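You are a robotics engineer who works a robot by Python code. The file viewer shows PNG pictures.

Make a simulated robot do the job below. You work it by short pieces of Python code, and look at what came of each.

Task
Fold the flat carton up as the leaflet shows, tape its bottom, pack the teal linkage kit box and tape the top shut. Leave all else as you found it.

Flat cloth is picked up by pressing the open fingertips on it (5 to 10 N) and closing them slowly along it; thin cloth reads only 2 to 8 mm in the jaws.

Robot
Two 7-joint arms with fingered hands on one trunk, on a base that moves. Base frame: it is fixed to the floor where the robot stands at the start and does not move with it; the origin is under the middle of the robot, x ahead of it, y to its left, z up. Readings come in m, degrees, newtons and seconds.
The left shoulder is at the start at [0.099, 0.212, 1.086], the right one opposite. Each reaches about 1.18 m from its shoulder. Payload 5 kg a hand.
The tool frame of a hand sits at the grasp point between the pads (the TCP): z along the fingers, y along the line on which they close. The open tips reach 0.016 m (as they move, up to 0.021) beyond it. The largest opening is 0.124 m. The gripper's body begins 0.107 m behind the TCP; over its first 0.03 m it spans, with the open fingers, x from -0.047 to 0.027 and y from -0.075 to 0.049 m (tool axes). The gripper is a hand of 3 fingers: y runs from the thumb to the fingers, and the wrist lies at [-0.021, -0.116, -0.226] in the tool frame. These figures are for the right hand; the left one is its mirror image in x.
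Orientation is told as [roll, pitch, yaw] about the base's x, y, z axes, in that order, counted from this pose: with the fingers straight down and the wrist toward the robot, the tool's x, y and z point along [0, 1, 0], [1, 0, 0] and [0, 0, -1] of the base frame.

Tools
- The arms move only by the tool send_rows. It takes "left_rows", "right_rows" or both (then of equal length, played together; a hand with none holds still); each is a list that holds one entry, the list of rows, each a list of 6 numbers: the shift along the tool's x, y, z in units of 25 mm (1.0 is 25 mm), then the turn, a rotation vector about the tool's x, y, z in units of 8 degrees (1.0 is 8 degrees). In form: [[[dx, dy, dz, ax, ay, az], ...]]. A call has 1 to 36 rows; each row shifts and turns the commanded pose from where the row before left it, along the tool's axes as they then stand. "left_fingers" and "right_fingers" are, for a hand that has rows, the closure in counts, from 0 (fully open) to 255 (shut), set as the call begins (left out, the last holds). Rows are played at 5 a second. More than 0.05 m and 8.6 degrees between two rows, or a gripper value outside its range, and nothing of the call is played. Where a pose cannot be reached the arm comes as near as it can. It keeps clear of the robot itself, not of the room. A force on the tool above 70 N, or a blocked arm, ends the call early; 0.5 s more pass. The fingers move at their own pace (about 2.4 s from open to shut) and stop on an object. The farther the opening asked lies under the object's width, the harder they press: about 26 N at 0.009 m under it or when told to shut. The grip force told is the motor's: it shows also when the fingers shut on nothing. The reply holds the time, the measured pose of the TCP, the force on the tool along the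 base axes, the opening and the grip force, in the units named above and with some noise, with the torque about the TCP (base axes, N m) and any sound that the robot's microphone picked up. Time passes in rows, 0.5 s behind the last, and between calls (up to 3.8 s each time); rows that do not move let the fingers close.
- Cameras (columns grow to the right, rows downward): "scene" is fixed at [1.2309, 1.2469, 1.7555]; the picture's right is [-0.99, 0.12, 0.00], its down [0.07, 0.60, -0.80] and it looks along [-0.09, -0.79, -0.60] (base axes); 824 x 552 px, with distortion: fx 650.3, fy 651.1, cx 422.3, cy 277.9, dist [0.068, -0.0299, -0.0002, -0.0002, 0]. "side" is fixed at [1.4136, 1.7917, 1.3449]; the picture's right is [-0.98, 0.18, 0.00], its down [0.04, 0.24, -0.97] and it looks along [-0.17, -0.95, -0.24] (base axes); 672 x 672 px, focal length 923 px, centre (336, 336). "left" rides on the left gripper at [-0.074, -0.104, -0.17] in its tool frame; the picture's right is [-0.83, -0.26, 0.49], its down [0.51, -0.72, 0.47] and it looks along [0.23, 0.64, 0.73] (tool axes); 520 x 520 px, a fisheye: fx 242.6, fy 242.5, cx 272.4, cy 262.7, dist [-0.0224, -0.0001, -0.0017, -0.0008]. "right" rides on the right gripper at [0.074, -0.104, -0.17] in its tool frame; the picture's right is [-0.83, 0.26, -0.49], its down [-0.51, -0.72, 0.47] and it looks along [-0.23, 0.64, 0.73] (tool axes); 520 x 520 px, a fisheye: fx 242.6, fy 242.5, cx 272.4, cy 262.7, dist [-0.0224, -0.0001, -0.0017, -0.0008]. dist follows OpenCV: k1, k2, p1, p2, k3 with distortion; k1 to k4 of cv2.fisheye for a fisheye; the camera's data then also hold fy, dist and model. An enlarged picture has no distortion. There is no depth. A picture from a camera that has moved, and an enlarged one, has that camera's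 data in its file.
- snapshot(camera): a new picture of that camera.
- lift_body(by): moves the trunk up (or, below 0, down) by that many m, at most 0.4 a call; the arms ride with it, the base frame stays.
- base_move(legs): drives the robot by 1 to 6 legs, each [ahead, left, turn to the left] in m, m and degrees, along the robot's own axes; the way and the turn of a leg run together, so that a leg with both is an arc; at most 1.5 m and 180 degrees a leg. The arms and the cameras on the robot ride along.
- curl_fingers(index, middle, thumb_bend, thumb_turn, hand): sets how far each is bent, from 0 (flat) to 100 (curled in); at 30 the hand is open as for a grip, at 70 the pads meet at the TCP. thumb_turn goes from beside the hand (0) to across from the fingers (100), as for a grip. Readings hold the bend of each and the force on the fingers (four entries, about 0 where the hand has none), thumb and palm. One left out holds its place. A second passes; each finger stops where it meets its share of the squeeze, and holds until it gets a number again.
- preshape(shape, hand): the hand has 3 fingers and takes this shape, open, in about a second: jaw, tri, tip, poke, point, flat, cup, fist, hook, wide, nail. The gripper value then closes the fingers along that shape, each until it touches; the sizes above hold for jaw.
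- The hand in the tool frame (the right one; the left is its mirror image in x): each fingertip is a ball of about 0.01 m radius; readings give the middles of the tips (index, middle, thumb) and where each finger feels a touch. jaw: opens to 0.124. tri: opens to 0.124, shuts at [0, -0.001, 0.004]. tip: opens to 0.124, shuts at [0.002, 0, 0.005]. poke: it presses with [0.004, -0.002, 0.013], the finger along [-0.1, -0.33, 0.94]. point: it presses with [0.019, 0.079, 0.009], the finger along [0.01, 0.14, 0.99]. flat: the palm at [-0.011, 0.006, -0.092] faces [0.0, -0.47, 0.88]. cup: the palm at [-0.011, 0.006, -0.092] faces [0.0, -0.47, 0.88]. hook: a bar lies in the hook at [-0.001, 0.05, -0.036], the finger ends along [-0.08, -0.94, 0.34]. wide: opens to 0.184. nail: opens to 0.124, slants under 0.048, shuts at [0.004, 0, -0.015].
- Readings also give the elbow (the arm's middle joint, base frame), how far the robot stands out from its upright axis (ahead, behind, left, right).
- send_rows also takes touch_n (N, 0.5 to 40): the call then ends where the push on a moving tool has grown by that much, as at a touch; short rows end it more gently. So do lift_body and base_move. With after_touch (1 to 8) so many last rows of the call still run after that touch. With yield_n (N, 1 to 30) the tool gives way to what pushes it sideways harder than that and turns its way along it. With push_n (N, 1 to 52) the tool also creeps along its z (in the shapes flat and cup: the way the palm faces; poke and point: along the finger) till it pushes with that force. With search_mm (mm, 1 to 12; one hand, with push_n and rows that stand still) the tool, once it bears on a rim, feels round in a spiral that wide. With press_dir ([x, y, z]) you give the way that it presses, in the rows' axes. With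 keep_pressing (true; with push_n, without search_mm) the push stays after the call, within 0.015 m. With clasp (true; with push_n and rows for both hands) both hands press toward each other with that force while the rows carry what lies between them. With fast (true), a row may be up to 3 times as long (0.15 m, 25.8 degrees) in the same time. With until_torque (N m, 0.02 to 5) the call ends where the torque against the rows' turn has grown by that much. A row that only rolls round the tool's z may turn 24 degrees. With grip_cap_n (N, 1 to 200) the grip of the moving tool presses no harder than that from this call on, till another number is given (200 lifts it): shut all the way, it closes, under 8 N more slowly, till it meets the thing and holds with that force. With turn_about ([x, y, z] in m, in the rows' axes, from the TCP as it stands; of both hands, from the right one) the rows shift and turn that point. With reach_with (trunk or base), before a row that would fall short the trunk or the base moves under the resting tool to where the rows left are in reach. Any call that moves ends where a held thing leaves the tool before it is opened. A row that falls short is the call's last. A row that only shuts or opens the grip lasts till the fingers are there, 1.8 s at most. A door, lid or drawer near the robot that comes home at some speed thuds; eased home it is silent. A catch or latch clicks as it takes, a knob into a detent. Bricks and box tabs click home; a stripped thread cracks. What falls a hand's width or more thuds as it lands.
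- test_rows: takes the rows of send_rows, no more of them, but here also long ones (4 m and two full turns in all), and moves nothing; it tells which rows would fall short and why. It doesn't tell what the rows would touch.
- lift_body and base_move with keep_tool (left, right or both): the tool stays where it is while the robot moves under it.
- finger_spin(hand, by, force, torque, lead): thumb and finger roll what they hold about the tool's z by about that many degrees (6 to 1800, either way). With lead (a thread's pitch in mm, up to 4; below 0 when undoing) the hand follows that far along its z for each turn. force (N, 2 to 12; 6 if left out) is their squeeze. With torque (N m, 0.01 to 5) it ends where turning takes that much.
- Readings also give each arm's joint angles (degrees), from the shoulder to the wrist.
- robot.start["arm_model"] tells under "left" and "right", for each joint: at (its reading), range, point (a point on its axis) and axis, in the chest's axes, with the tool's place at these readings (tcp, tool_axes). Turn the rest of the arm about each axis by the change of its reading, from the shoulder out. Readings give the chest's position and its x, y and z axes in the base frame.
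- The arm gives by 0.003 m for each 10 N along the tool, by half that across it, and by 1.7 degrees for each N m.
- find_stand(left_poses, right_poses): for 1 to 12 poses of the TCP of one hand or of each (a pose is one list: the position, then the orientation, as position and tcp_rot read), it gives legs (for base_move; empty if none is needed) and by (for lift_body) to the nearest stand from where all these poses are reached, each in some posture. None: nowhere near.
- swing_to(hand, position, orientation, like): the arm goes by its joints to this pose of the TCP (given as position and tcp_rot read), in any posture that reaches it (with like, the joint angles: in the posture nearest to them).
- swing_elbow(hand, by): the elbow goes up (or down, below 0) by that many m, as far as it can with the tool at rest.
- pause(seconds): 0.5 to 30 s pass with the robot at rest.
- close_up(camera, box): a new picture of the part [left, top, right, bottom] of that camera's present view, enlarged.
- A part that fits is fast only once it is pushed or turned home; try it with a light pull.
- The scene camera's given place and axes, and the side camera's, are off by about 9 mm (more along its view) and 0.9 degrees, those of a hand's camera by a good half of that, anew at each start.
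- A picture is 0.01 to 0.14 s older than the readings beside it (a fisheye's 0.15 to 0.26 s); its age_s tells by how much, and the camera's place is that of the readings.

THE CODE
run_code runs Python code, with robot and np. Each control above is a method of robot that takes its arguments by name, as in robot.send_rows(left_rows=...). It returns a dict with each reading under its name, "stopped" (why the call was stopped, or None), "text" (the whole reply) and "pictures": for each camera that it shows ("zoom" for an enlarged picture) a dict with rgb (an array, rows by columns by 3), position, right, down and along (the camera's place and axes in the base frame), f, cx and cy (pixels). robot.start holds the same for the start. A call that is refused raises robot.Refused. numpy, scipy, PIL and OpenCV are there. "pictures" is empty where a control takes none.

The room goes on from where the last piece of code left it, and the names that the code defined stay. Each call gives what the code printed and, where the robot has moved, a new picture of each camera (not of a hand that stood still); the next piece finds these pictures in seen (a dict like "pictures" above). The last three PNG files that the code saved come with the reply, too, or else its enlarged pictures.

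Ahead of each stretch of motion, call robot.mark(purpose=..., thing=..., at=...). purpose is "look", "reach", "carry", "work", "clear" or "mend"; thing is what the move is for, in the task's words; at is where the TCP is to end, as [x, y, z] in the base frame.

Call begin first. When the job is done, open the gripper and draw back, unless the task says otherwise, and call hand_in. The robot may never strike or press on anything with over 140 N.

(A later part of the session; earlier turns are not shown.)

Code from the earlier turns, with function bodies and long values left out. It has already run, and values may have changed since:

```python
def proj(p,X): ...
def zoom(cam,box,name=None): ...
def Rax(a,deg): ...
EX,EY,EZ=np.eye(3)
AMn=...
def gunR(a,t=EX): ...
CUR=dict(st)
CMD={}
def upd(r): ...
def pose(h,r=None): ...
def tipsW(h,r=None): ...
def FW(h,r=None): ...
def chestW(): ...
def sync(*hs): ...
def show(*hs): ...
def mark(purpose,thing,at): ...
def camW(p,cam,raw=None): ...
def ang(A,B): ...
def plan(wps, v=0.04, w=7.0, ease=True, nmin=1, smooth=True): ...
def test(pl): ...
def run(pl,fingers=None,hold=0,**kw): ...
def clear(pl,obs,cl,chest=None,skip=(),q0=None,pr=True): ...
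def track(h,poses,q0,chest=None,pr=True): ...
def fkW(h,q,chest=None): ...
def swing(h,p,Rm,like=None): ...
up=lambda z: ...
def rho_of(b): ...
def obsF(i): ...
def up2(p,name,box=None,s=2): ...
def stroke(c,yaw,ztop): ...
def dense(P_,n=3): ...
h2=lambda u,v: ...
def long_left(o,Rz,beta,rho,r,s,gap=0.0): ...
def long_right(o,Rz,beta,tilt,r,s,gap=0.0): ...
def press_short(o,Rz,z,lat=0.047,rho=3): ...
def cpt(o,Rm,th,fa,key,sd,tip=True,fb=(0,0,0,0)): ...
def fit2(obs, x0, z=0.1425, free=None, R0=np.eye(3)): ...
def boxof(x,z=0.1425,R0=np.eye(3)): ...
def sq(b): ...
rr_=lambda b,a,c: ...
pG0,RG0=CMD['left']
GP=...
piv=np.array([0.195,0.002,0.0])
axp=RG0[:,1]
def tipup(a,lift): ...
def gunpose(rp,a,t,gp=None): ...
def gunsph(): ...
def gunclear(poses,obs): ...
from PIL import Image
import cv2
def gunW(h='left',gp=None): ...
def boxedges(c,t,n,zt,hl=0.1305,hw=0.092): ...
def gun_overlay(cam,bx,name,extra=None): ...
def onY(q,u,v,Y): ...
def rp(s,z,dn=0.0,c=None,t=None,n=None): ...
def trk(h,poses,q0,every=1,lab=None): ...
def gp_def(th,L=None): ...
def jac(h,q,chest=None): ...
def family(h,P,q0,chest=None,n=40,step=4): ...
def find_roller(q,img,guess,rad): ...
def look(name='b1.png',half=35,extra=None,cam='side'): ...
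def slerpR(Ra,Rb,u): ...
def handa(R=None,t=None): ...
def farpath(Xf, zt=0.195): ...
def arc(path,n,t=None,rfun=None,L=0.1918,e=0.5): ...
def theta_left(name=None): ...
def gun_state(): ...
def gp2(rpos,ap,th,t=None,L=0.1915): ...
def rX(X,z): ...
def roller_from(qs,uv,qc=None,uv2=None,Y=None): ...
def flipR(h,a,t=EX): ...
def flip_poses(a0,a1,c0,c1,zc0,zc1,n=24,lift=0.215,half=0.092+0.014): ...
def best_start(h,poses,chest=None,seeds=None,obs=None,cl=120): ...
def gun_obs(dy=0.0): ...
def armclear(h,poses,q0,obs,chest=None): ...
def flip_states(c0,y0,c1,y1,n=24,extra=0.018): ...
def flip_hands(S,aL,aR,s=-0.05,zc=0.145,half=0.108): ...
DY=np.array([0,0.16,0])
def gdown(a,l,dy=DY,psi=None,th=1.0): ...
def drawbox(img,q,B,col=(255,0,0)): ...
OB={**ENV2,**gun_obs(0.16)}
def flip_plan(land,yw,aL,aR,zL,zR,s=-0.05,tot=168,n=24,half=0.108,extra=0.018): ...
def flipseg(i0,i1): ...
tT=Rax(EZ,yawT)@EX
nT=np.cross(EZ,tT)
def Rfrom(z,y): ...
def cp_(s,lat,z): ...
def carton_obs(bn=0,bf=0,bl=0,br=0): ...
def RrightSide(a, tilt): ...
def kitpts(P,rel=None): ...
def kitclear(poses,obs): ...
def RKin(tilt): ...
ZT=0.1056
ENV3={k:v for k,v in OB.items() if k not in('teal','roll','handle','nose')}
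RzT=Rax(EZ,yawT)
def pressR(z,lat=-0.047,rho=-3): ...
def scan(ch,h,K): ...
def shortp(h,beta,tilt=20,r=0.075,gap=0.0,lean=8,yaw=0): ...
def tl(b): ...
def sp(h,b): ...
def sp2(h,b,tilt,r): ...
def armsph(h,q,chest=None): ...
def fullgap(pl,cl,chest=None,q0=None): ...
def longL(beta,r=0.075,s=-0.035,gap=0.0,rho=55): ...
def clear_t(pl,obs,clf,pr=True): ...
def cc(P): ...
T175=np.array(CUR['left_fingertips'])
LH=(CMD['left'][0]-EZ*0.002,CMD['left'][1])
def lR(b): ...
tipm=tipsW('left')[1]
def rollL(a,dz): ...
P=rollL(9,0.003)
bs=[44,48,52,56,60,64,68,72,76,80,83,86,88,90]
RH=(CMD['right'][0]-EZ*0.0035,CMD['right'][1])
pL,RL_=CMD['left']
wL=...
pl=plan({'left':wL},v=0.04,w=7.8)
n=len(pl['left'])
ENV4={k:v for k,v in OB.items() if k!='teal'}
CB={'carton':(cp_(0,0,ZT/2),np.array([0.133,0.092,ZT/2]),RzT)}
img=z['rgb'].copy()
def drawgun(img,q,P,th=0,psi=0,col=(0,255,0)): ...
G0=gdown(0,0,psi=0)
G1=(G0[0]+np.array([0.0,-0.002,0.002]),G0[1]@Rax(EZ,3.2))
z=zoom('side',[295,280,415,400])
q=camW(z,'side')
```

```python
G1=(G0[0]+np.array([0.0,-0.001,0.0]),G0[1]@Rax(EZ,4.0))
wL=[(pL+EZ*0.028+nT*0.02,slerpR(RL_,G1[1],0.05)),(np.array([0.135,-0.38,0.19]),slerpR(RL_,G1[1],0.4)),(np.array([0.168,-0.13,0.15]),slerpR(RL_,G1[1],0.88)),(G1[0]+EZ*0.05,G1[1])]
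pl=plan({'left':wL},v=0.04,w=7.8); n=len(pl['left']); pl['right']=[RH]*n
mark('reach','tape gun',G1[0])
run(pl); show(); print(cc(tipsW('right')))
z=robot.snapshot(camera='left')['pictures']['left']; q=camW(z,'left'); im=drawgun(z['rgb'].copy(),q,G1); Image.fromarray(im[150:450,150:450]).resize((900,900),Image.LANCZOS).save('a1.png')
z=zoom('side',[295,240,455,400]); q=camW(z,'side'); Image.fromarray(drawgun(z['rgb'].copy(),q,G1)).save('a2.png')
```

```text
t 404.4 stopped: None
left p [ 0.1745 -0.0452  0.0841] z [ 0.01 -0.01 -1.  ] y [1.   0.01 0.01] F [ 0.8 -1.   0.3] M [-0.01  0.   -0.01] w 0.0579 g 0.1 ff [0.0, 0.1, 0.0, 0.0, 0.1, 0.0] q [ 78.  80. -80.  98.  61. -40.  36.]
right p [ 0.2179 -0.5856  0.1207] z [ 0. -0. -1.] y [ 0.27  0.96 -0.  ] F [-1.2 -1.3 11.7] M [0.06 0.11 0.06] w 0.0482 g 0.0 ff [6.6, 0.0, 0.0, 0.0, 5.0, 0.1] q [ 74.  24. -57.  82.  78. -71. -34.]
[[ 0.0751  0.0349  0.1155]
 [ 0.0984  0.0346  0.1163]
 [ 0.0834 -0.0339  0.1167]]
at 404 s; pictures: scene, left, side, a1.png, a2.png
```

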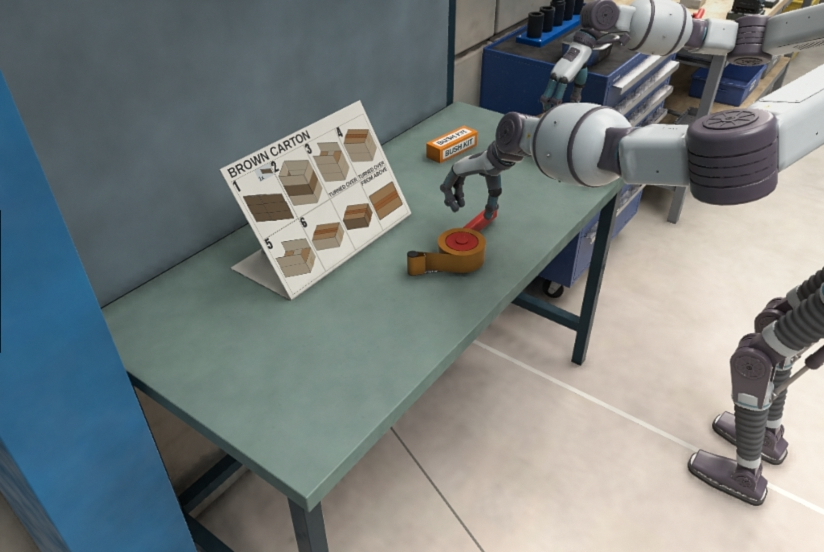

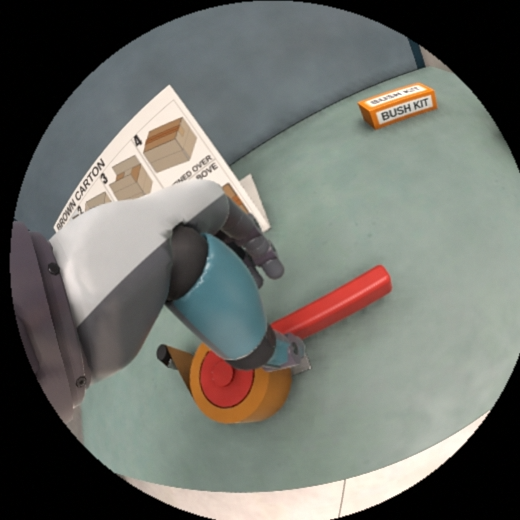

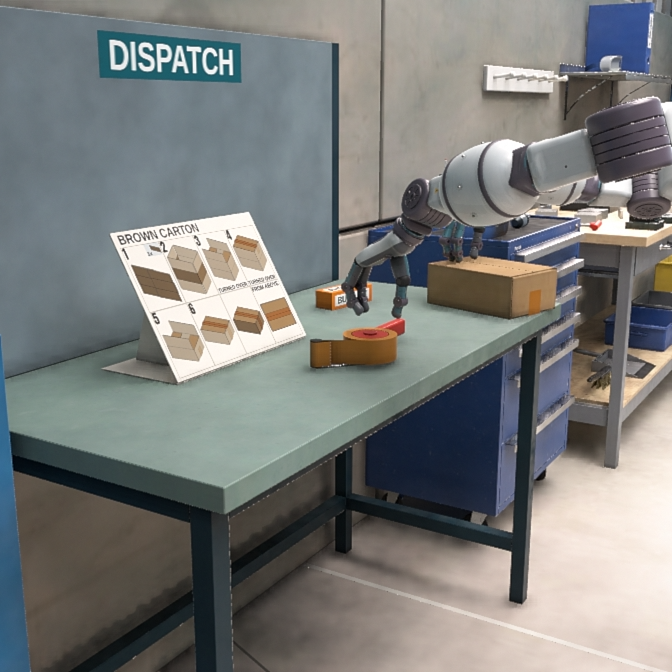

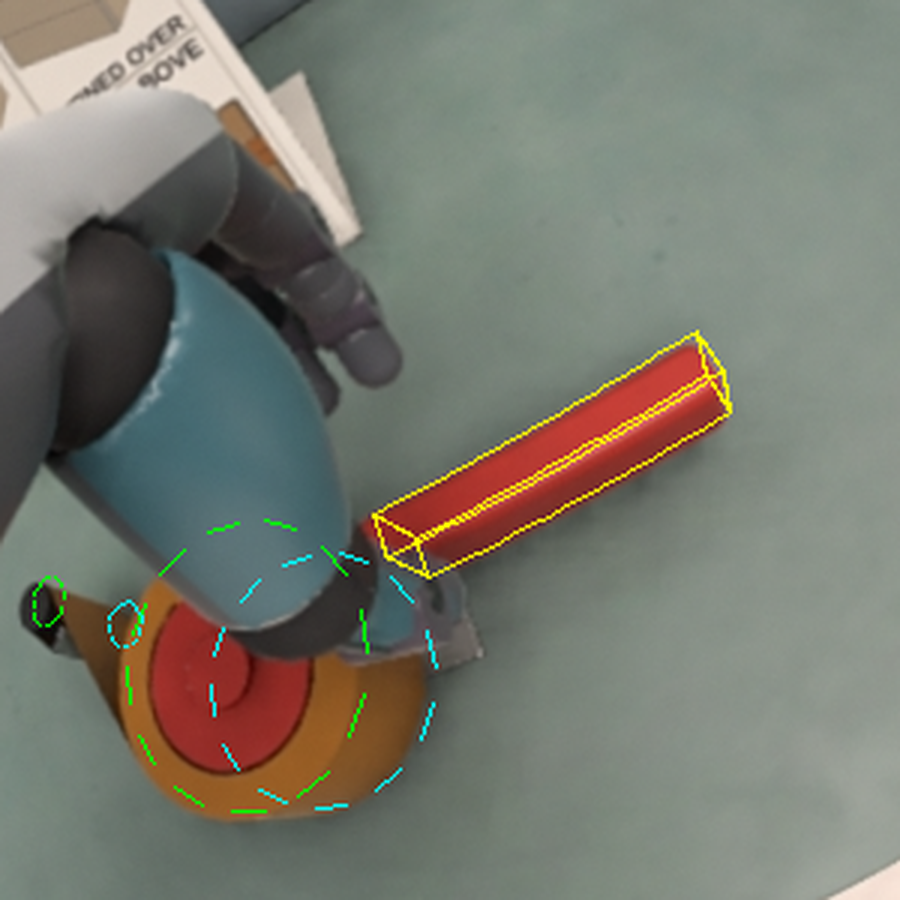

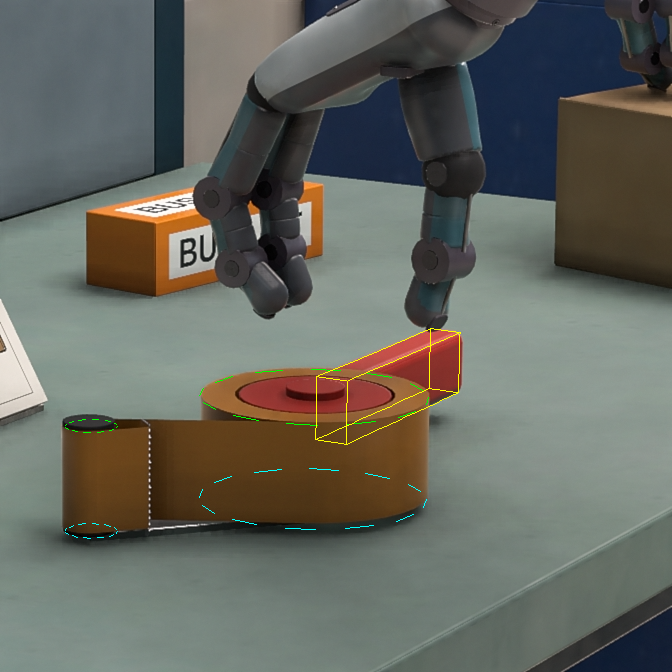

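```python
sync('left')
pl=plan({'left':[G1]},v=0.016)
mark('reach','tape gun',G1[0])
run(pl); show('left')
if abs(FW('left')).max()<3:
    run({'left':[G1]},fingers={'left':255},hold=3,grip_cap_n=200); show('left'); print(CUR['left_fingertips'],CUR['left_touch'])
```

```text
t 405.9 stopped: None
left p [ 0.1733 -0.0436  0.0312] z [ 0.  0. -1.] y [1.   0.01 0.  ] F [-0.3 -0.3  0.4] M [-0.01 -0.01  0.  ] w 0.0579 g 0.1 ff [0.1, 0.0, 0.0, 0.0, 0.0, 0.0] q [ 74.  78. -81.  95.  57. -36.  39.]
t 408.3 stopped: None
left p [ 0.1733 -0.0436  0.031 ] z [ 0.  0. -1.] y [1.   0.01 0.  ] F [ 0.4  0.5 -0.6] M [-0.   -0.03  0.  ] w 0.016 g 26.0 ff [15.4, 8.9, 0.0, 0.0, 24.5, 0.0] q [ 74.  78. -81.  95.  57. -36.  39.]
[[-0.008, 0.0139, 0.0039], [0.0157, 0.0174, 0.0041], [0.0004, -0.0197, 0.0028]] [[-0.0079, 0.0094, 0.0039], [0.0165, 0.0088, 0.0049], [-0.0001, -0.013, 0.0028]]
at 408 s; pictures: scene, left, side
```

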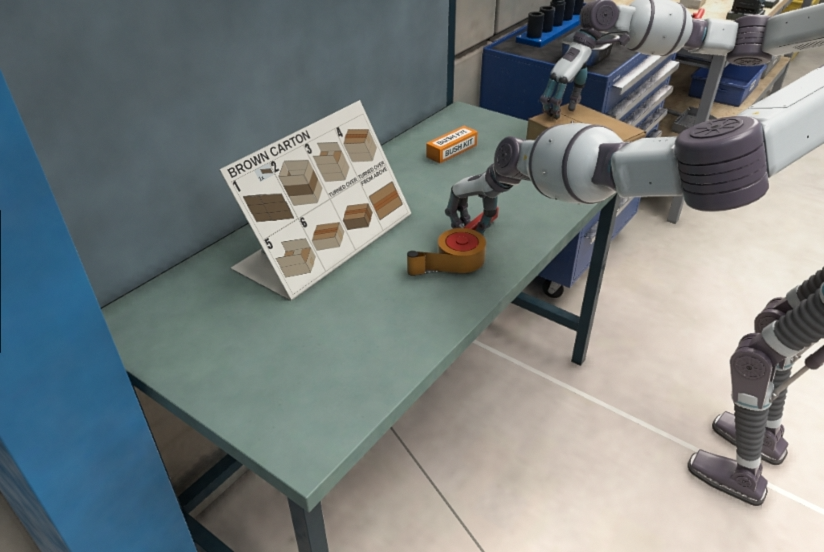

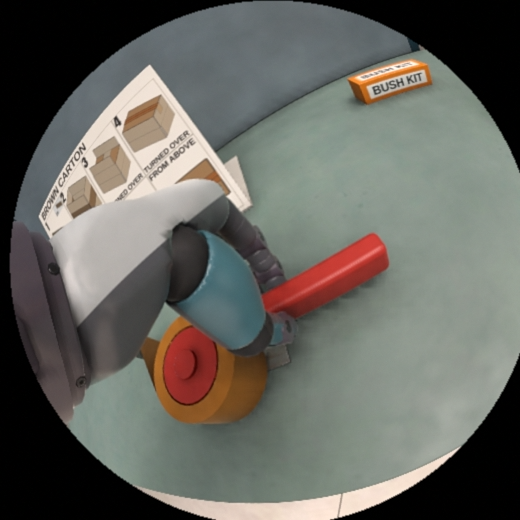

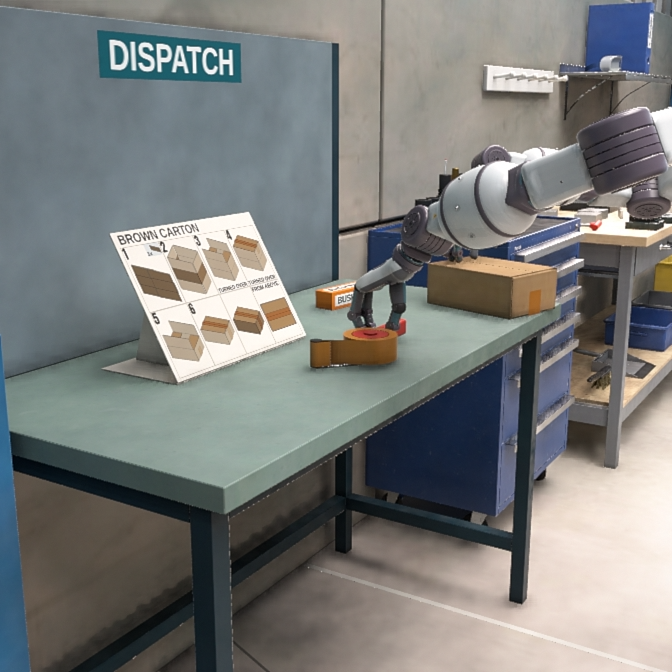

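```python
sync('left'); Gh=CMD['left']
pivl=RG0.T@(piv-pG0)+np.array([-0.0025,0,-0.002]); piv2=Gh[0]+Gh[1]@pivl; ax2=Gh[1][:,1]; print(pivl,piv2)
def tip2(a,l=0.0): Q=Rax(ax2,-a); return piv2+Q@(Gh[0]-piv2)+EZ*l,Q@Gh[1]
print(tip2(42))
tp=[tip2(a) for a in range(0,46,5)]
Q=track('left',tp,CUR['left_joint angles']); print(np.round(Q[::3]))
sN=-0.134
corner=arc([(sN-0.013,0.046,180,-7.4),(sN-0.013,0.10,180,-7.4),(sN-0.02,0.115,150,-5),(sN-0.015,0.127,120,-2),(sN,0.128,100,0),(sN+0.01,ZT+0.013,110,4),(0.0,ZT+0.013,116,5.5)],36,rfun=lambda s,z:rp(s,z),e=0)
best_start('left',corner,seeds=[10,20,0,100,120,-50,-30])
```

```text
[0.2008 0.0376 0.0305] [0.2084 0.1578 0.0009]
(array([0.1719, 0.0282, 0.1576]), array([[-0.0075,  0.9999,  0.0115],
       [ 0.7443,  0.0133, -0.6677],
       [-0.6678,  0.0035, -0.7443]]))
left end [ 69.  81. -70.  70. 149. -49. -23.] max step 12 min|q6| 32 max err 0.000 margins [ 94.  64.  66.  49.  15.  66. 133.]
[[ 74.  78. -81.  95.  57. -36.  39.]
 [ 76.  82. -79.  91.  91. -32.  16.]
 [ 73.  83. -74.  82. 126. -36.  -9.]
 [ 69.  81. -70.  70. 149. -49. -23.]]
left [   5.   -2.   16.   97.  130. -112.  -73.] elb [-0.54 -0.35  0.01] -> [ 25.  25.  -6. 115. 101. -51.  26.] min|q6| 49 marg 3 step 7 err 0.000
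left [   3.    7.    8.   97.  135. -106.  -79.] elb [-0.55 -0.28  0.02] -> [ 27.  34. -13. 115. 109. -41.  22.] min|q6| 34 marg 10 step 7 err 0.000
left [   3.   15.    0.   97.  141. -100.  -86.] elb [-0.55 -0.22  0.03] -> [ 30.  42. -21. 115. 119. -33.  16.] min|q6| 22 marg 13 step 7 err 0.000
left [  3.  23.  -8.  97. 148. -94. -94.] elb [-0.53 -0.16  0.05] -> [ 33.  47. -28. 115. 129. -28.   9.] min|q6| 17 marg 13 step 7 err 0.000
left [   5.   31.  -17.   97.  154.  -90. -101.] elb [-0.51 -0.11  0.07] -> [ 36.  50. -32. 115. 136. -25.   3.] min|q6| 14 marg 7 step 7 err 0.000
left [   9.   38.  -26.   97.  161.  -87. -109.] elb [-0.48 -0.07  0.1 ] -> [ 38.  52. -35. 115. 141. -23.  -0.] min|q6| 14 marg 0 step 8 err 0.000
at 408 s; pictures: none, as the robot has not moved
```

```python
def handpose(p,a,tilt=0,t=None):
    t=tT if t is None else t
    return np.array(p,float),Rax(t,-tilt)@gunR(a,t)[0]
PN=gp2(rp(sN-0.013-0.03,0.048),180,-7.4); print(PN[0],handa(PN[1]))
wL=[tip2(7),tip2(16),tip2(26),tip2(36),tip2(43,0.006),
    (np.array([0.11,-0.05,0.225]),slerpR(tip2(43)[1],handpose([0,0,0],95)[1],0.45)),
    handpose([-0.02,-0.20,0.255],100,8),handpose([-0.15,-0.34,0.20],130,2),handpose([-0.215,-0.43,0.10],163,0),PN]
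pl=plan({'left':wL},v=0.03,w=5); n=len(pl['left']); print(n)
Q=track('left',pl['left'],CUR['left_joint angles']); print(np.round(Q[::4]))
gunclear(pl['left'][12:],{**ENV3,**CB}); clear(pl,{**ENV3,**CB},{'left':230}); print(armclear('left',pl['left'],CUR['left_joint angles'],{**ENV3,**CB})[0])
test(pl)
for f in family('left',Gh,CUR['left_joint angles'])[::3]:
    Qf=track('left',pl['left'],f,pr=False); rg=AMn['left']['rg']
    print(np.round(f),fkW('left',f,chestW())[2][3].round(2),'->',np.round(Qf[-1]),np.round(np.minimum(Qf-rg[:,0],rg[:,1]-Qf).min(0)),'minq6 %.0f'%np.abs(Qf[:,5]).min())
```

```text
[-0.2157 -0.4597  0.048 ] 176.26600078935303
39
left end [  -0.   11.    5.   97.  138. -104.  -84.] max step 24 min|q6| 32 max err 0.000 margins [57. 34. 66. 30.  0. 11. 88.]
[[  75.   78.  -81.   95.   60.  -36.   37.]
 [  75.   82.  -78.   88.  103.  -32.    7.]
 [  71.   82.  -71.   75.  142.  -44.  -19.]
 [  66.   84.  -67.   76.  162.  -54.  -25.]
 [   5.   76.   -0.   87.  163.  -60.  -20.]
 [  -3.   60.   11.   98.  163.  -63.  -15.]
 [  -7.   44.   15.  109.  156.  -64.  -24.]
 [  -9.   30.   14.  114.  148.  -71.  -40.]
 [  -7.   19.   11.  111.  144.  -85.  -59.]
 [  -2.   12.    6.  101.  139. -100.  -79.]]
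gun [((0.03, 0, 2), 'table'), ((0.033, 26, 0), 'carton'), ((0.169, 0, 2), 'leaf'), ((0.174, 0, 2), 'leafbase')]
left [((0.021, 0, 23), 'table'), ((0.137, 0, 16), 'leaf'), ((0.142, 0, 16), 'leafbase'), ((0.193, 28, 20), 'carton'), ((0.332, 0, 4), 'bush')] margin (0, 0.0, 13) maxerr 0.0 [   0.    8.    8.   97.  136. -107.  -82.]
[('table', (0.088, 38, 1)), ('carton', (0.215, 38, 1)), ('leaf', (0.331, 0, 1))]
39 rows: every row is in reach
[ 30.  26.  21.  95.  29. -81. -12.] [-0.34 -0.14  0.08] -> [   2.   -2.   17.   97.  130. -115.  -74.] [68.  8. 96. 30. 34.  0. 98.] minq6 82
[ 27.  32.  16.  95.  33. -77.  -6.] [-0.35 -0.09  0.1 ] -> [   2.   -2.   17.   97.  130. -115.  -74.] [ 68.   9. 101.  30.  34.   0.  98.] minq6 78
[ 26.  38.  11.  95.  38. -73.  -0.] [-0.37 -0.05  0.13] -> [   2.   -2.   17.   97.  130. -115.  -74.] [ 68.  12. 106.  30.  34.   0.  98.] minq6 74
[ 24.  45.   5.  95.  42. -69.   5.] [-0.38 -0.02  0.16] -> [   2.   -2.   17.   97.  130. -115.  -74.] [ 68.  15. 110.  30.  34.   0.  98.] minq6 69
[ 24.  51.  -1.  95.  45. -64.  11.] [-0.38  0.02  0.2 ] -> [   2.   -2.   17.   97.  130. -115.  -74.] [ 66.  18. 114.  30.  34.   0.  98.] minq6 64
[ 25.  57.  -8.  95.  48. -59.  16.] [-0.38  0.05  0.24] -> [   2.   -2.   17.   97.  130. -115.  -74.] [ 65.  20. 117.  30.  32.   0.  98.] minq6 59
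[ 27.  63. -16.  95.  51. -55.  21.] [-0.38  0.07  0.27] -> [   2.    1.   15.   97.  132. -112.  -76.] [ 63.  23. 121.  30.  26.   3.  96.] minq6 52
[ 31.  68. -24.  95.  53. -50.  25.] [-0.37  0.08  0.31] -> [   1.    4.   12.   97.  133. -110.  -78.] [ 61.  26. 124.  30.  19.   5.  94.] minq6 47
[ 36.  71. -33.  95.  54. -47.  28.] [-0.36  0.09  0.34] -> [   0.    7.    8.   97.  136. -107.  -82.] [ 59.  30. 115.  30.  10.   8.  90.] minq6 42
[ 43.  74. -42.  95.  55. -44.  31.] [-0.36  0.1   0.36] -> [  -0.   11.    5.   97.  138. -104.  -84.] [ 57.  34. 105.  30.   1.  11.  88.] minq6 39
[ 50.  75. -51.  95.  56. -42.  33.] [-0.35  0.1   0.38] -> [  -0.   11.    5.   97.  138. -104.  -84.] [57. 34. 96. 30.  0. 11. 88.] minq6 37
[ 57.  76. -60.  95.  56. -40.  35.] [-0.35  0.1   0.39] -> [  -0.   11.    5.   97.  138. -104.  -84.] [57. 34. 87. 30.  0. 11. 88.] minq6 35
[ 64.  77. -69.  95.  57. -38.  37.] [-0.34  0.1   0.41] -> [  -0.   11.    5.   97.  138. -104.  -84.] [57. 34. 78. 30.  0. 11. 88.] minq6 33
[ 72.  78. -78.  95.  57. -37.  38.] [-0.34  0.1   0.42] -> [  -0.   11.    5.   97.  138. -104.  -84.] [57. 34. 69. 30.  0. 11. 88.] minq6 32
[ 79.  78. -87.  95.  57. -35.  40.] [-0.33  0.1   0.43] -> [  -0.   11.    5.   97.  138. -104.  -84.] [57. 34. 60. 30.  0. 11. 88.] minq6 31
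[ 87.  78. -96.  95.  57. -34.  42.] [-0.33  0.1   0.44] -> [  -0.   11.    5.   97.  138. -104.  -84.] [57. 34. 51. 30.  0. 11. 88.] minq6 30
[  95.   78. -105.   95.   57.  -33.   43.] [-0.32  0.1   0.45] -> [  -0.   11.    5.   97.  138. -104.  -84.] [57. 34. 42. 30.  0. 11. 88.] minq6 28
[ 102.   77. -114.   95.   57.  -31.   45.] [-0.31  0.1   0.46] -> [  -0.   11.    5.   97.  138. -104.  -84.] [57. 34. 33. 30.  0. 11. 88.] minq6 27
[ 109.   76. -123.   95.   57.  -29.   48.] [-0.31  0.1   0.48] -> [  -0.   11.    5.   97.  138. -104.  -84.] [57. 34. 24. 30.  0. 11. 88.] minq6 26
[ 116.   75. -132.   95.   56.  -27.   50.] [-0.3   0.09  0.49] -> [  -0.   11.    5.   97.  138. -104.  -84.] [52. 34. 15. 30.  0. 11. 88.] minq6 24
[ 123.   73. -141.   95.   56.  -25.   54.] [-0.29  0.09  0.51] -> [  -0.   11.    5.   97.  138. -104.  -84.] [44. 34.  6. 30.  0. 11. 88.] minq6 21
at 408 s; pictures: scene, side
```

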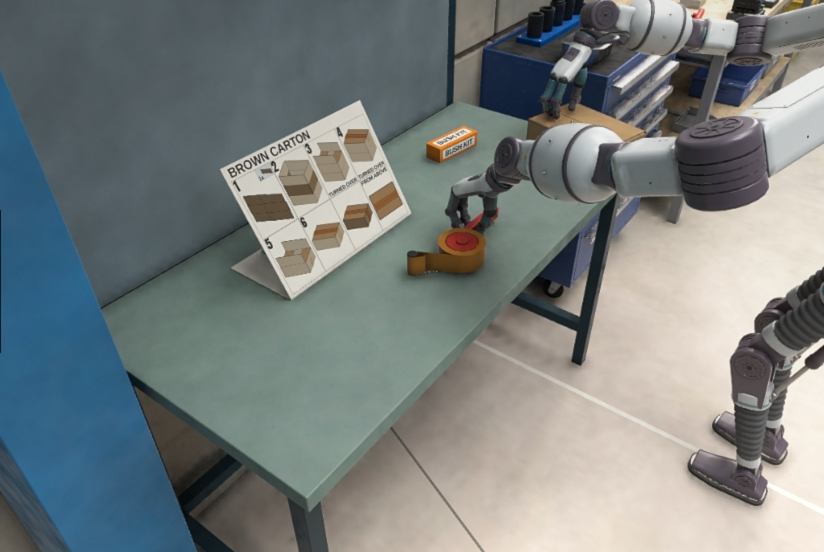

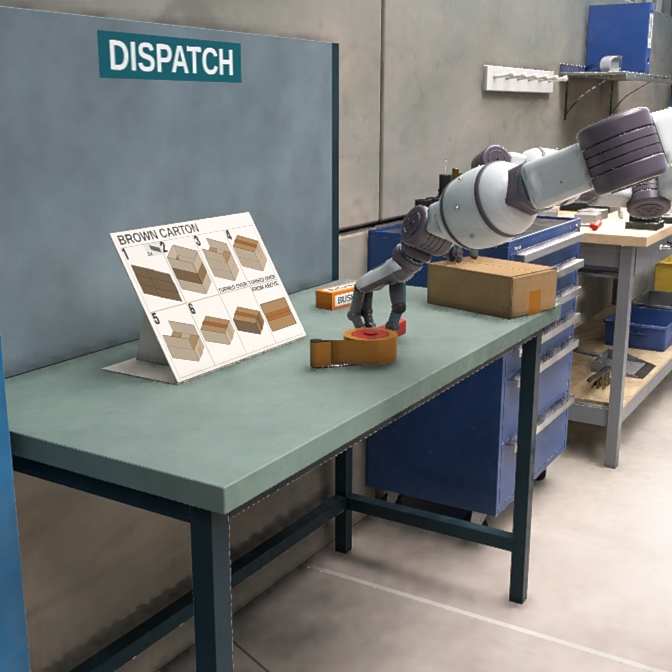

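```python
mark('carry','tape gun',PN[0])
upd(robot.swing_elbow(hand='left',by=-0.10)); show('left')
pl=plan({'left':wL},v=0.03,w=5); n=len(pl['left'])
Q=track('left',pl['left'],CUR['left_joint angles']); print(np.round(Q[::4]))
print([round(ang(Gh[1],P[1])) for P in pl['left'][:14]])
if np.abs(np.diff(Q,axis=0)).max()<14 and test(pl):
    run({'left':pl['left'][:11]}); show()
    z=zoom('side',[270,200,450,380]); q=camW(z,'side'); P=pose('left'); Image.fromarray(drawgun(z['rgb'].copy(),q,(P[0]+P[1]@[-0.0025,0,-0.002],P[1]))).save('a2.png')
    z=zoom('scene',[360,130,560,330]); q=camW(z,'scene'); Image.fromarray(drawgun(z['rgb'].copy(),q,(P[0]+P[1]@[-0.0025,0,-0.002],P[1]))).save('a1.png')
```

```text
t 410.8 stopped: None
left p [ 0.1733 -0.0445  0.0315] z [ 0.  0. -1.] y [1.   0.01 0.  ] F [-1.1  0.9 -0.2] M [-0.03 -0.03  0.01] w 0.0155 g 26.1 ff [15.8, 9.2, 0.2, 0.0, 25.4, 0.1] q [ 33.  69. -28.  95.  53. -49.  26.]
left end [   1.    5.   11.   97.  134. -109.  -80.] max step 9 min|q6| 45 max err 0.000 margins [ 60.  28. 120.  30.  16.   6.  92.]
[[  33.   70.  -27.   95.   56.  -48.   25.]
 [  31.   74.  -21.   88.   89.  -45.    9.]
 [  30.   71.  -11.   74.  115.  -56.   -7.]
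 [  23.   69.   -1.   76.  130.  -65.   -7.]
 [   9.   62.   12.   87.  141.  -67.   -5.]
 [   2.   49.   18.   98.  148.  -68.   -2.]
 [  -3.   34.   21.  109.  144.  -70.  -13.]
 [  -5.   20.   20.  114.  140.  -78.  -31.]
 [  -5.   10.   17.  111.  138.  -91.  -51.]
 [  -1.    5.   12.  101.  135. -105.  -73.]]
[2, 5, 10, 15, 20, 25, 30, 35, 39, 44, 49, 54, 58, 63]
39 rows: every row is in reach
t 413.5 stopped: None
left p [0.1645 0.0193 0.1852] z [-0.02 -0.75 -0.66] y [ 1.   -0.03  0.01] F [ 0.1 -0.  -3.5] M [-0.16 -0.06  0.03] w 0.0148 g 26.2 ff [16.3, 8.3, 0.0, 0.1, 24.9, 0.0] q [ 30.  68.  -7.  71. 121. -64.  -9.]
right p [ 0.219  -0.5855  0.1202] z [ 0.01 -0.   -1.  ] y [ 0.27  0.96 -0.  ] F [ 0.8 -0.1 11. ] M [ 0.08  0.11 -0.03] w 0.048 g 0.1 ff [7.0, 0.0, 0.0, 0.0, 4.7, 0.0] q [ 74.  24. -57.  82.  78. -71. -34.]
at 414 s; pictures: scene, left, side, a2.png, a1.png
```

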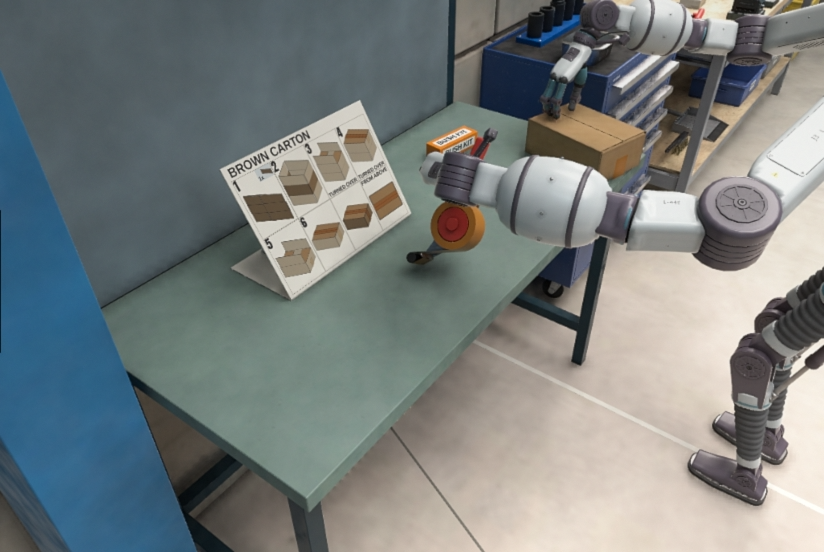

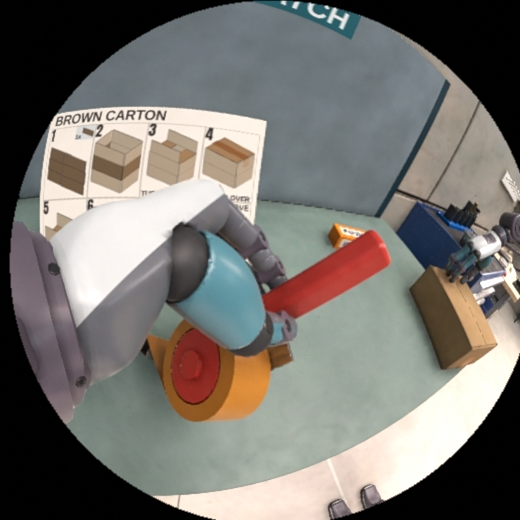

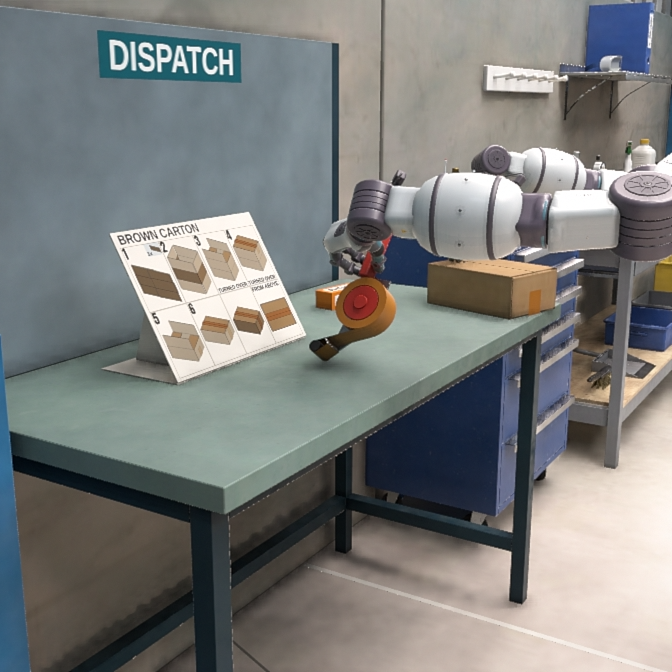

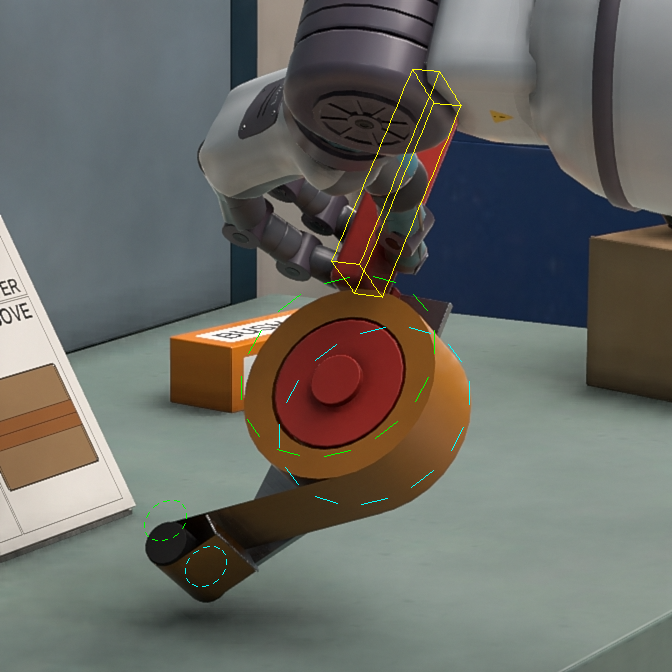

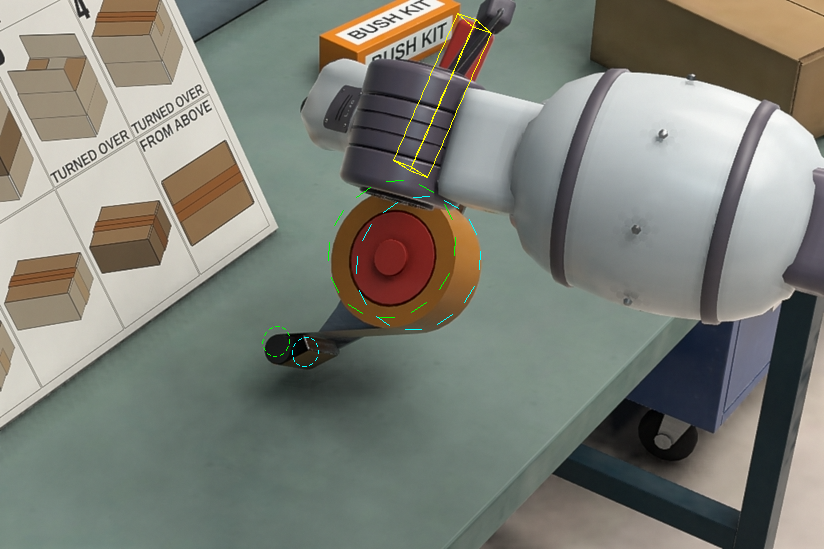

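```python
withpsi=lambda ps,psi:[(p,R@Rax(EY,psi)) for p,R in ps]
gunclear(withpsi(pl['left'][11:24],7),{**ENV3,**CB}); gunclear(withpsi(pl['left'][24:],7),{**ENV3,**CB})
rem=pl['left'][11:24]
p2=plan({'left':rem[2::3]+[rem[-1]]},v=0.03,w=5); print(len(p2['left']))
run(p2); show('left'); print(handa())
P=pose('left'); Pg=(P[0]+P[1]@[-0.0025,0,-0.002],P[1])
def around(cam,X,half):
    full=camW(robot.snapshot(camera=cam)['pictures'][cam],cam); u,v=np.array(proj(full,X)).ravel()
    z=zoom(cam,[u-half,v-half,u+half,v+half]); return z,camW(z,cam)
c=Pg[0]+Pg[1]@np.array([0.11,0,0])
z,qs=around('side',c,70); Image.fromarray(drawgun(z['rgb'].copy(),qs,Pg,psi=5)).save('a2.png')
z,qc=around('scene',c,70); Image.fromarray(drawgun(z['rgb'].copy(),qc,Pg,psi=5)).save('a1.png')
z=robot.snapshot(camera='left')['pictures']['left']; q=camW(z,'left'); im=drawgun(z['rgb'].copy(),q,Pg,psi=5); Image.fromarray(im[170:450,130:410]).resize((900,900),Image.LANCZOS).save('a3.png')
```

```text
gun [((0.037, 0, 2), 'table'), ((0.139, 12, 2), 'carton'), ((0.155, 0, 2), 'leaf'), ((0.16, 0, 2), 'leafbase')]
gun [((0.032, 14, 2), 'carton'), ((0.059, 14, 33), 'table'), ((0.399, 0, 0), 'leaf'), ((0.403, 0, 0), 'leafbase')]
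15
t 417.0 stopped: None
left p [-0.0647 -0.2477  0.2461] z [-0.28 -0.95  0.1 ] y [ 0.92 -0.23  0.33] F [ 0.5  0.7 -4.3] M [ 0.06 -0.01  0.  ] w 0.0141 g 26.0 ff [15.5, 8.0, 0.0, 0.0, 24.7, 0.1] q [ -1.  36.  21. 107. 144. -70.  -8.]
109.45374742413287
at 417 s; pictures: scene, left, side, a2.png, a1.png, a3.png
```

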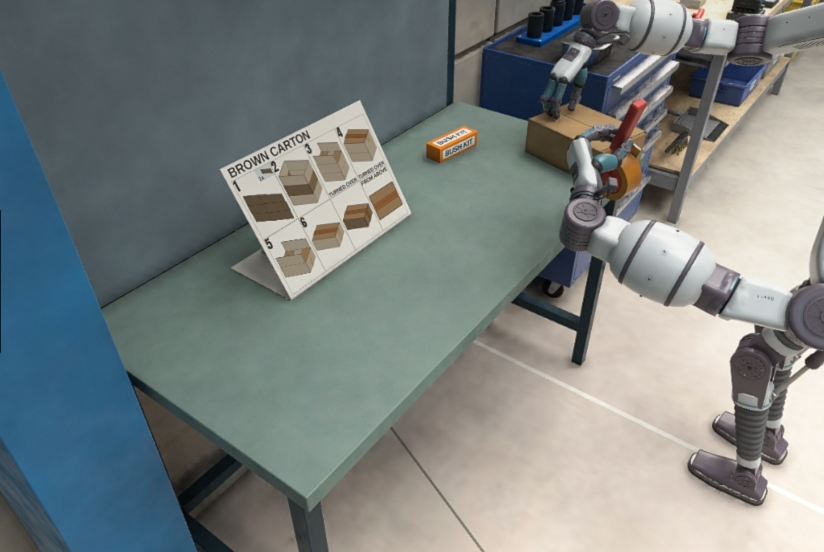

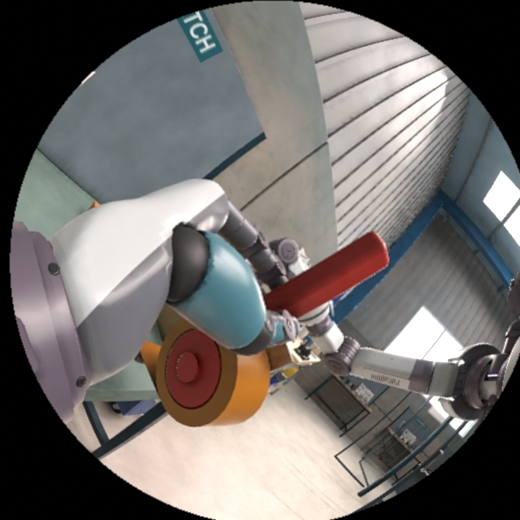

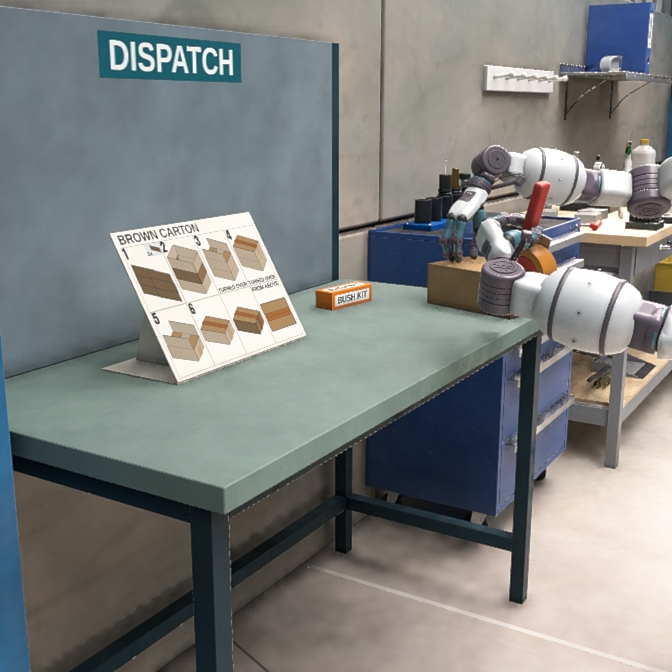

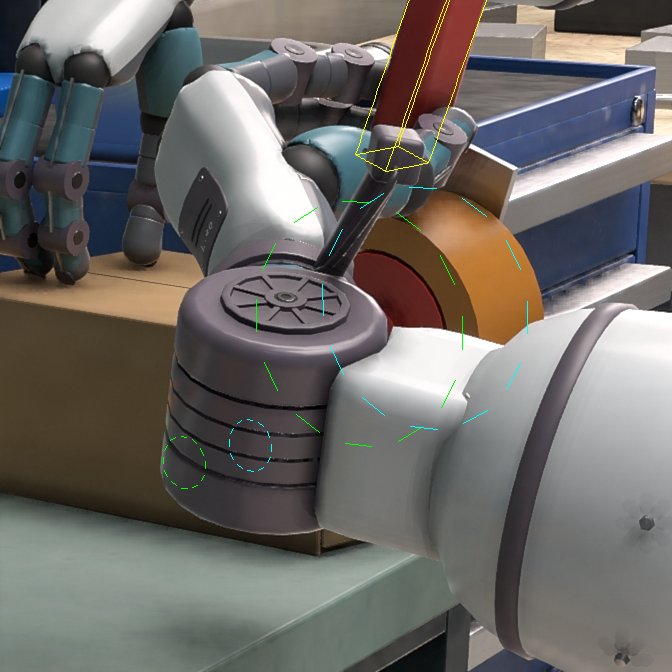

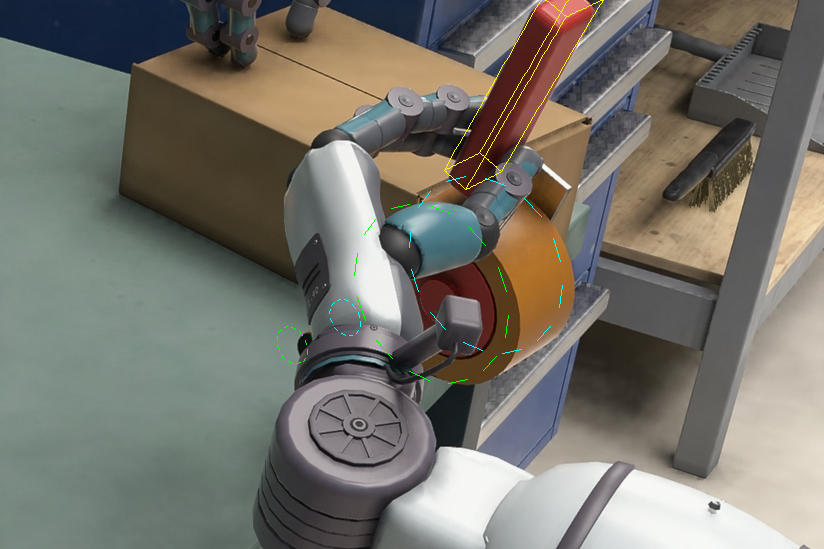

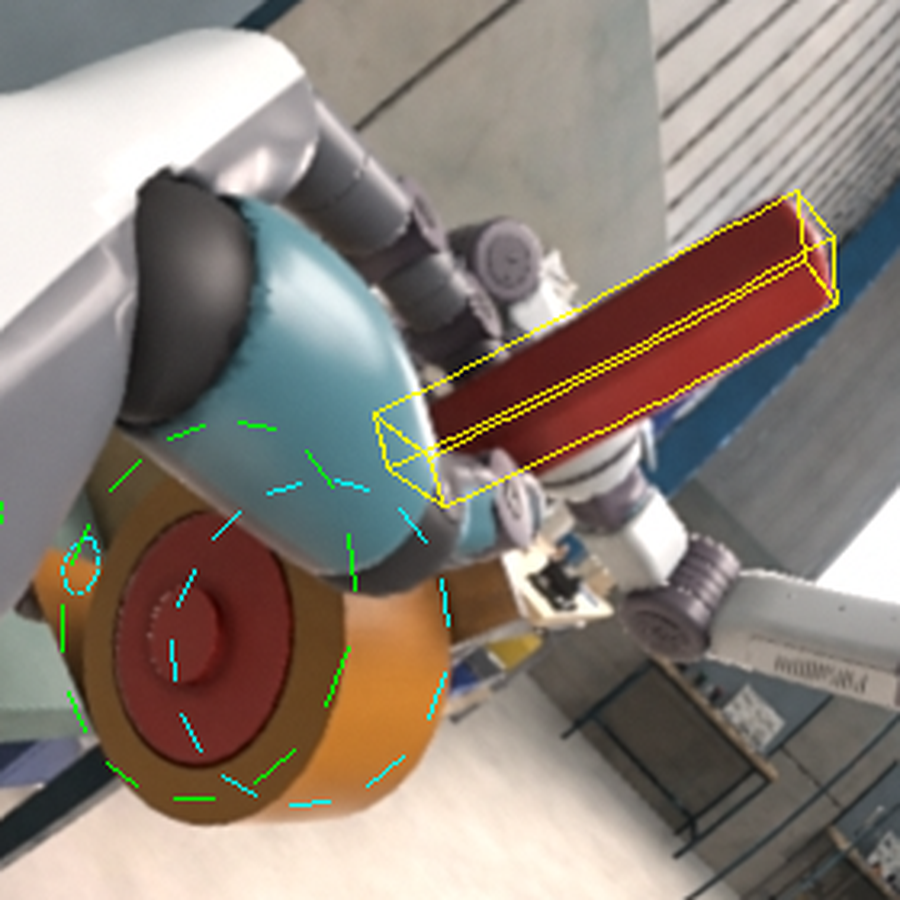

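```python
GOFF=np.array([-0.0025,0,-0.002])
def hub_obs(save_=None):
    z=robot.snapshot(camera='left')['pictures']['left']; im=z['rgb'].astype(float)
    red=(im[...,0]>2.0*im[...,1])&(im[...,0]>1.7*im[...,2])&(im[...,1]<1.35*im[...,2]+6)&(im[...,0]>35)
    red[:310]=False; red[:,245:]=False; red[:,:135]=False
    m=cv2.morphologyEx(red.astype(np.uint8),cv2.MORPH_CLOSE,np.ones((5,5),np.uint8)); m=cv2.morphologyEx(m,cv2.MORPH_OPEN,np.ones((3,3),np.uint8))
    cs,_=cv2.findContours(m,cv2.RETR_EXTERNAL,cv2.CHAIN_APPROX_NONE); c=max(cs,key=cv2.contourArea)[:,0]
    if save_:
        img=z['rgb'].copy(); img[c[:,1],c[:,0]]=(0,255,0); Image.fromarray(img[290:440,130:280]).resize((750,750),0).save(save_)
    return z,c
def hub_model(q,P,th,ps,rad=0.0375,off=GOFF):
    p,R=P; pv=np.array([0.002,0,0.004]); Q=Rax(EY,ps)@Rax(EZ,th)
    pts=[GP['roll']+np.array([rad*np.cos(a),rad*np.sin(a),-0.025])+off for a in np.linspace(0,2*np.pi,60)]
    return np.array([np.array(proj(q,p+R@(pv+Q@(x-pv)))).ravel() for x in pts])
z,c=hub_obs('a1.png'); q=camW(z,'left'); P=pose('left')
print(c.min(0),c.max(0),(c.min(0)+c.max(0))/2)
for th,ps in((0,0),(-2,0),(0,-2),(0,-5),(-2,-3)):
    m=hub_model(q,P,th,ps); print(th,ps,m.min(0).round(1),m.max(0).round(1),((m.min(0)+m.max(0))/2).round(1))
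print(theta_left())
z,qc=around('scene',Pg[0]+Pg[1]@np.array([0.07,0,0]),70); Image.fromarray(drawgun(z['rgb'].copy(),qc,Pg,psi=-2.5,th=-1.5)).save('a2.png')
z,qs=around('side',Pg[0]+Pg[1]@np.array([0.03,0,0]),70); Image.fromarray(drawgun(z['rgb'].copy(),qs,Pg,psi=-2.5,th=-1.5)).save('a3.png')
```

```text
[167 330] [219 407] [193.  368.5]
0 0 [166.5 320.3] [223.5 401. ] [195.  360.6]
-2 0 [167.3 322.5] [225.  403.9] [196.2 363.2]
0 -2 [169.3 321.4] [224.  401.4] [196.7 361.4]
0 -5 [173.5 323.1] [224.9 402.1] [199.2 362.6]
-2 -3 [171.4 324.2] [225.7 404.5] [198.6 364.4]
[(np.float64(0.9342318059299192), np.float64(2.0), 0.003), (np.float64(0.9320257925846319), np.float64(2.5), 0.003), (np.float64(0.9262032085561497), np.float64(3.0), 0.003)]
at 417 s; pictures: a1.png, a2.png, a3.png
```

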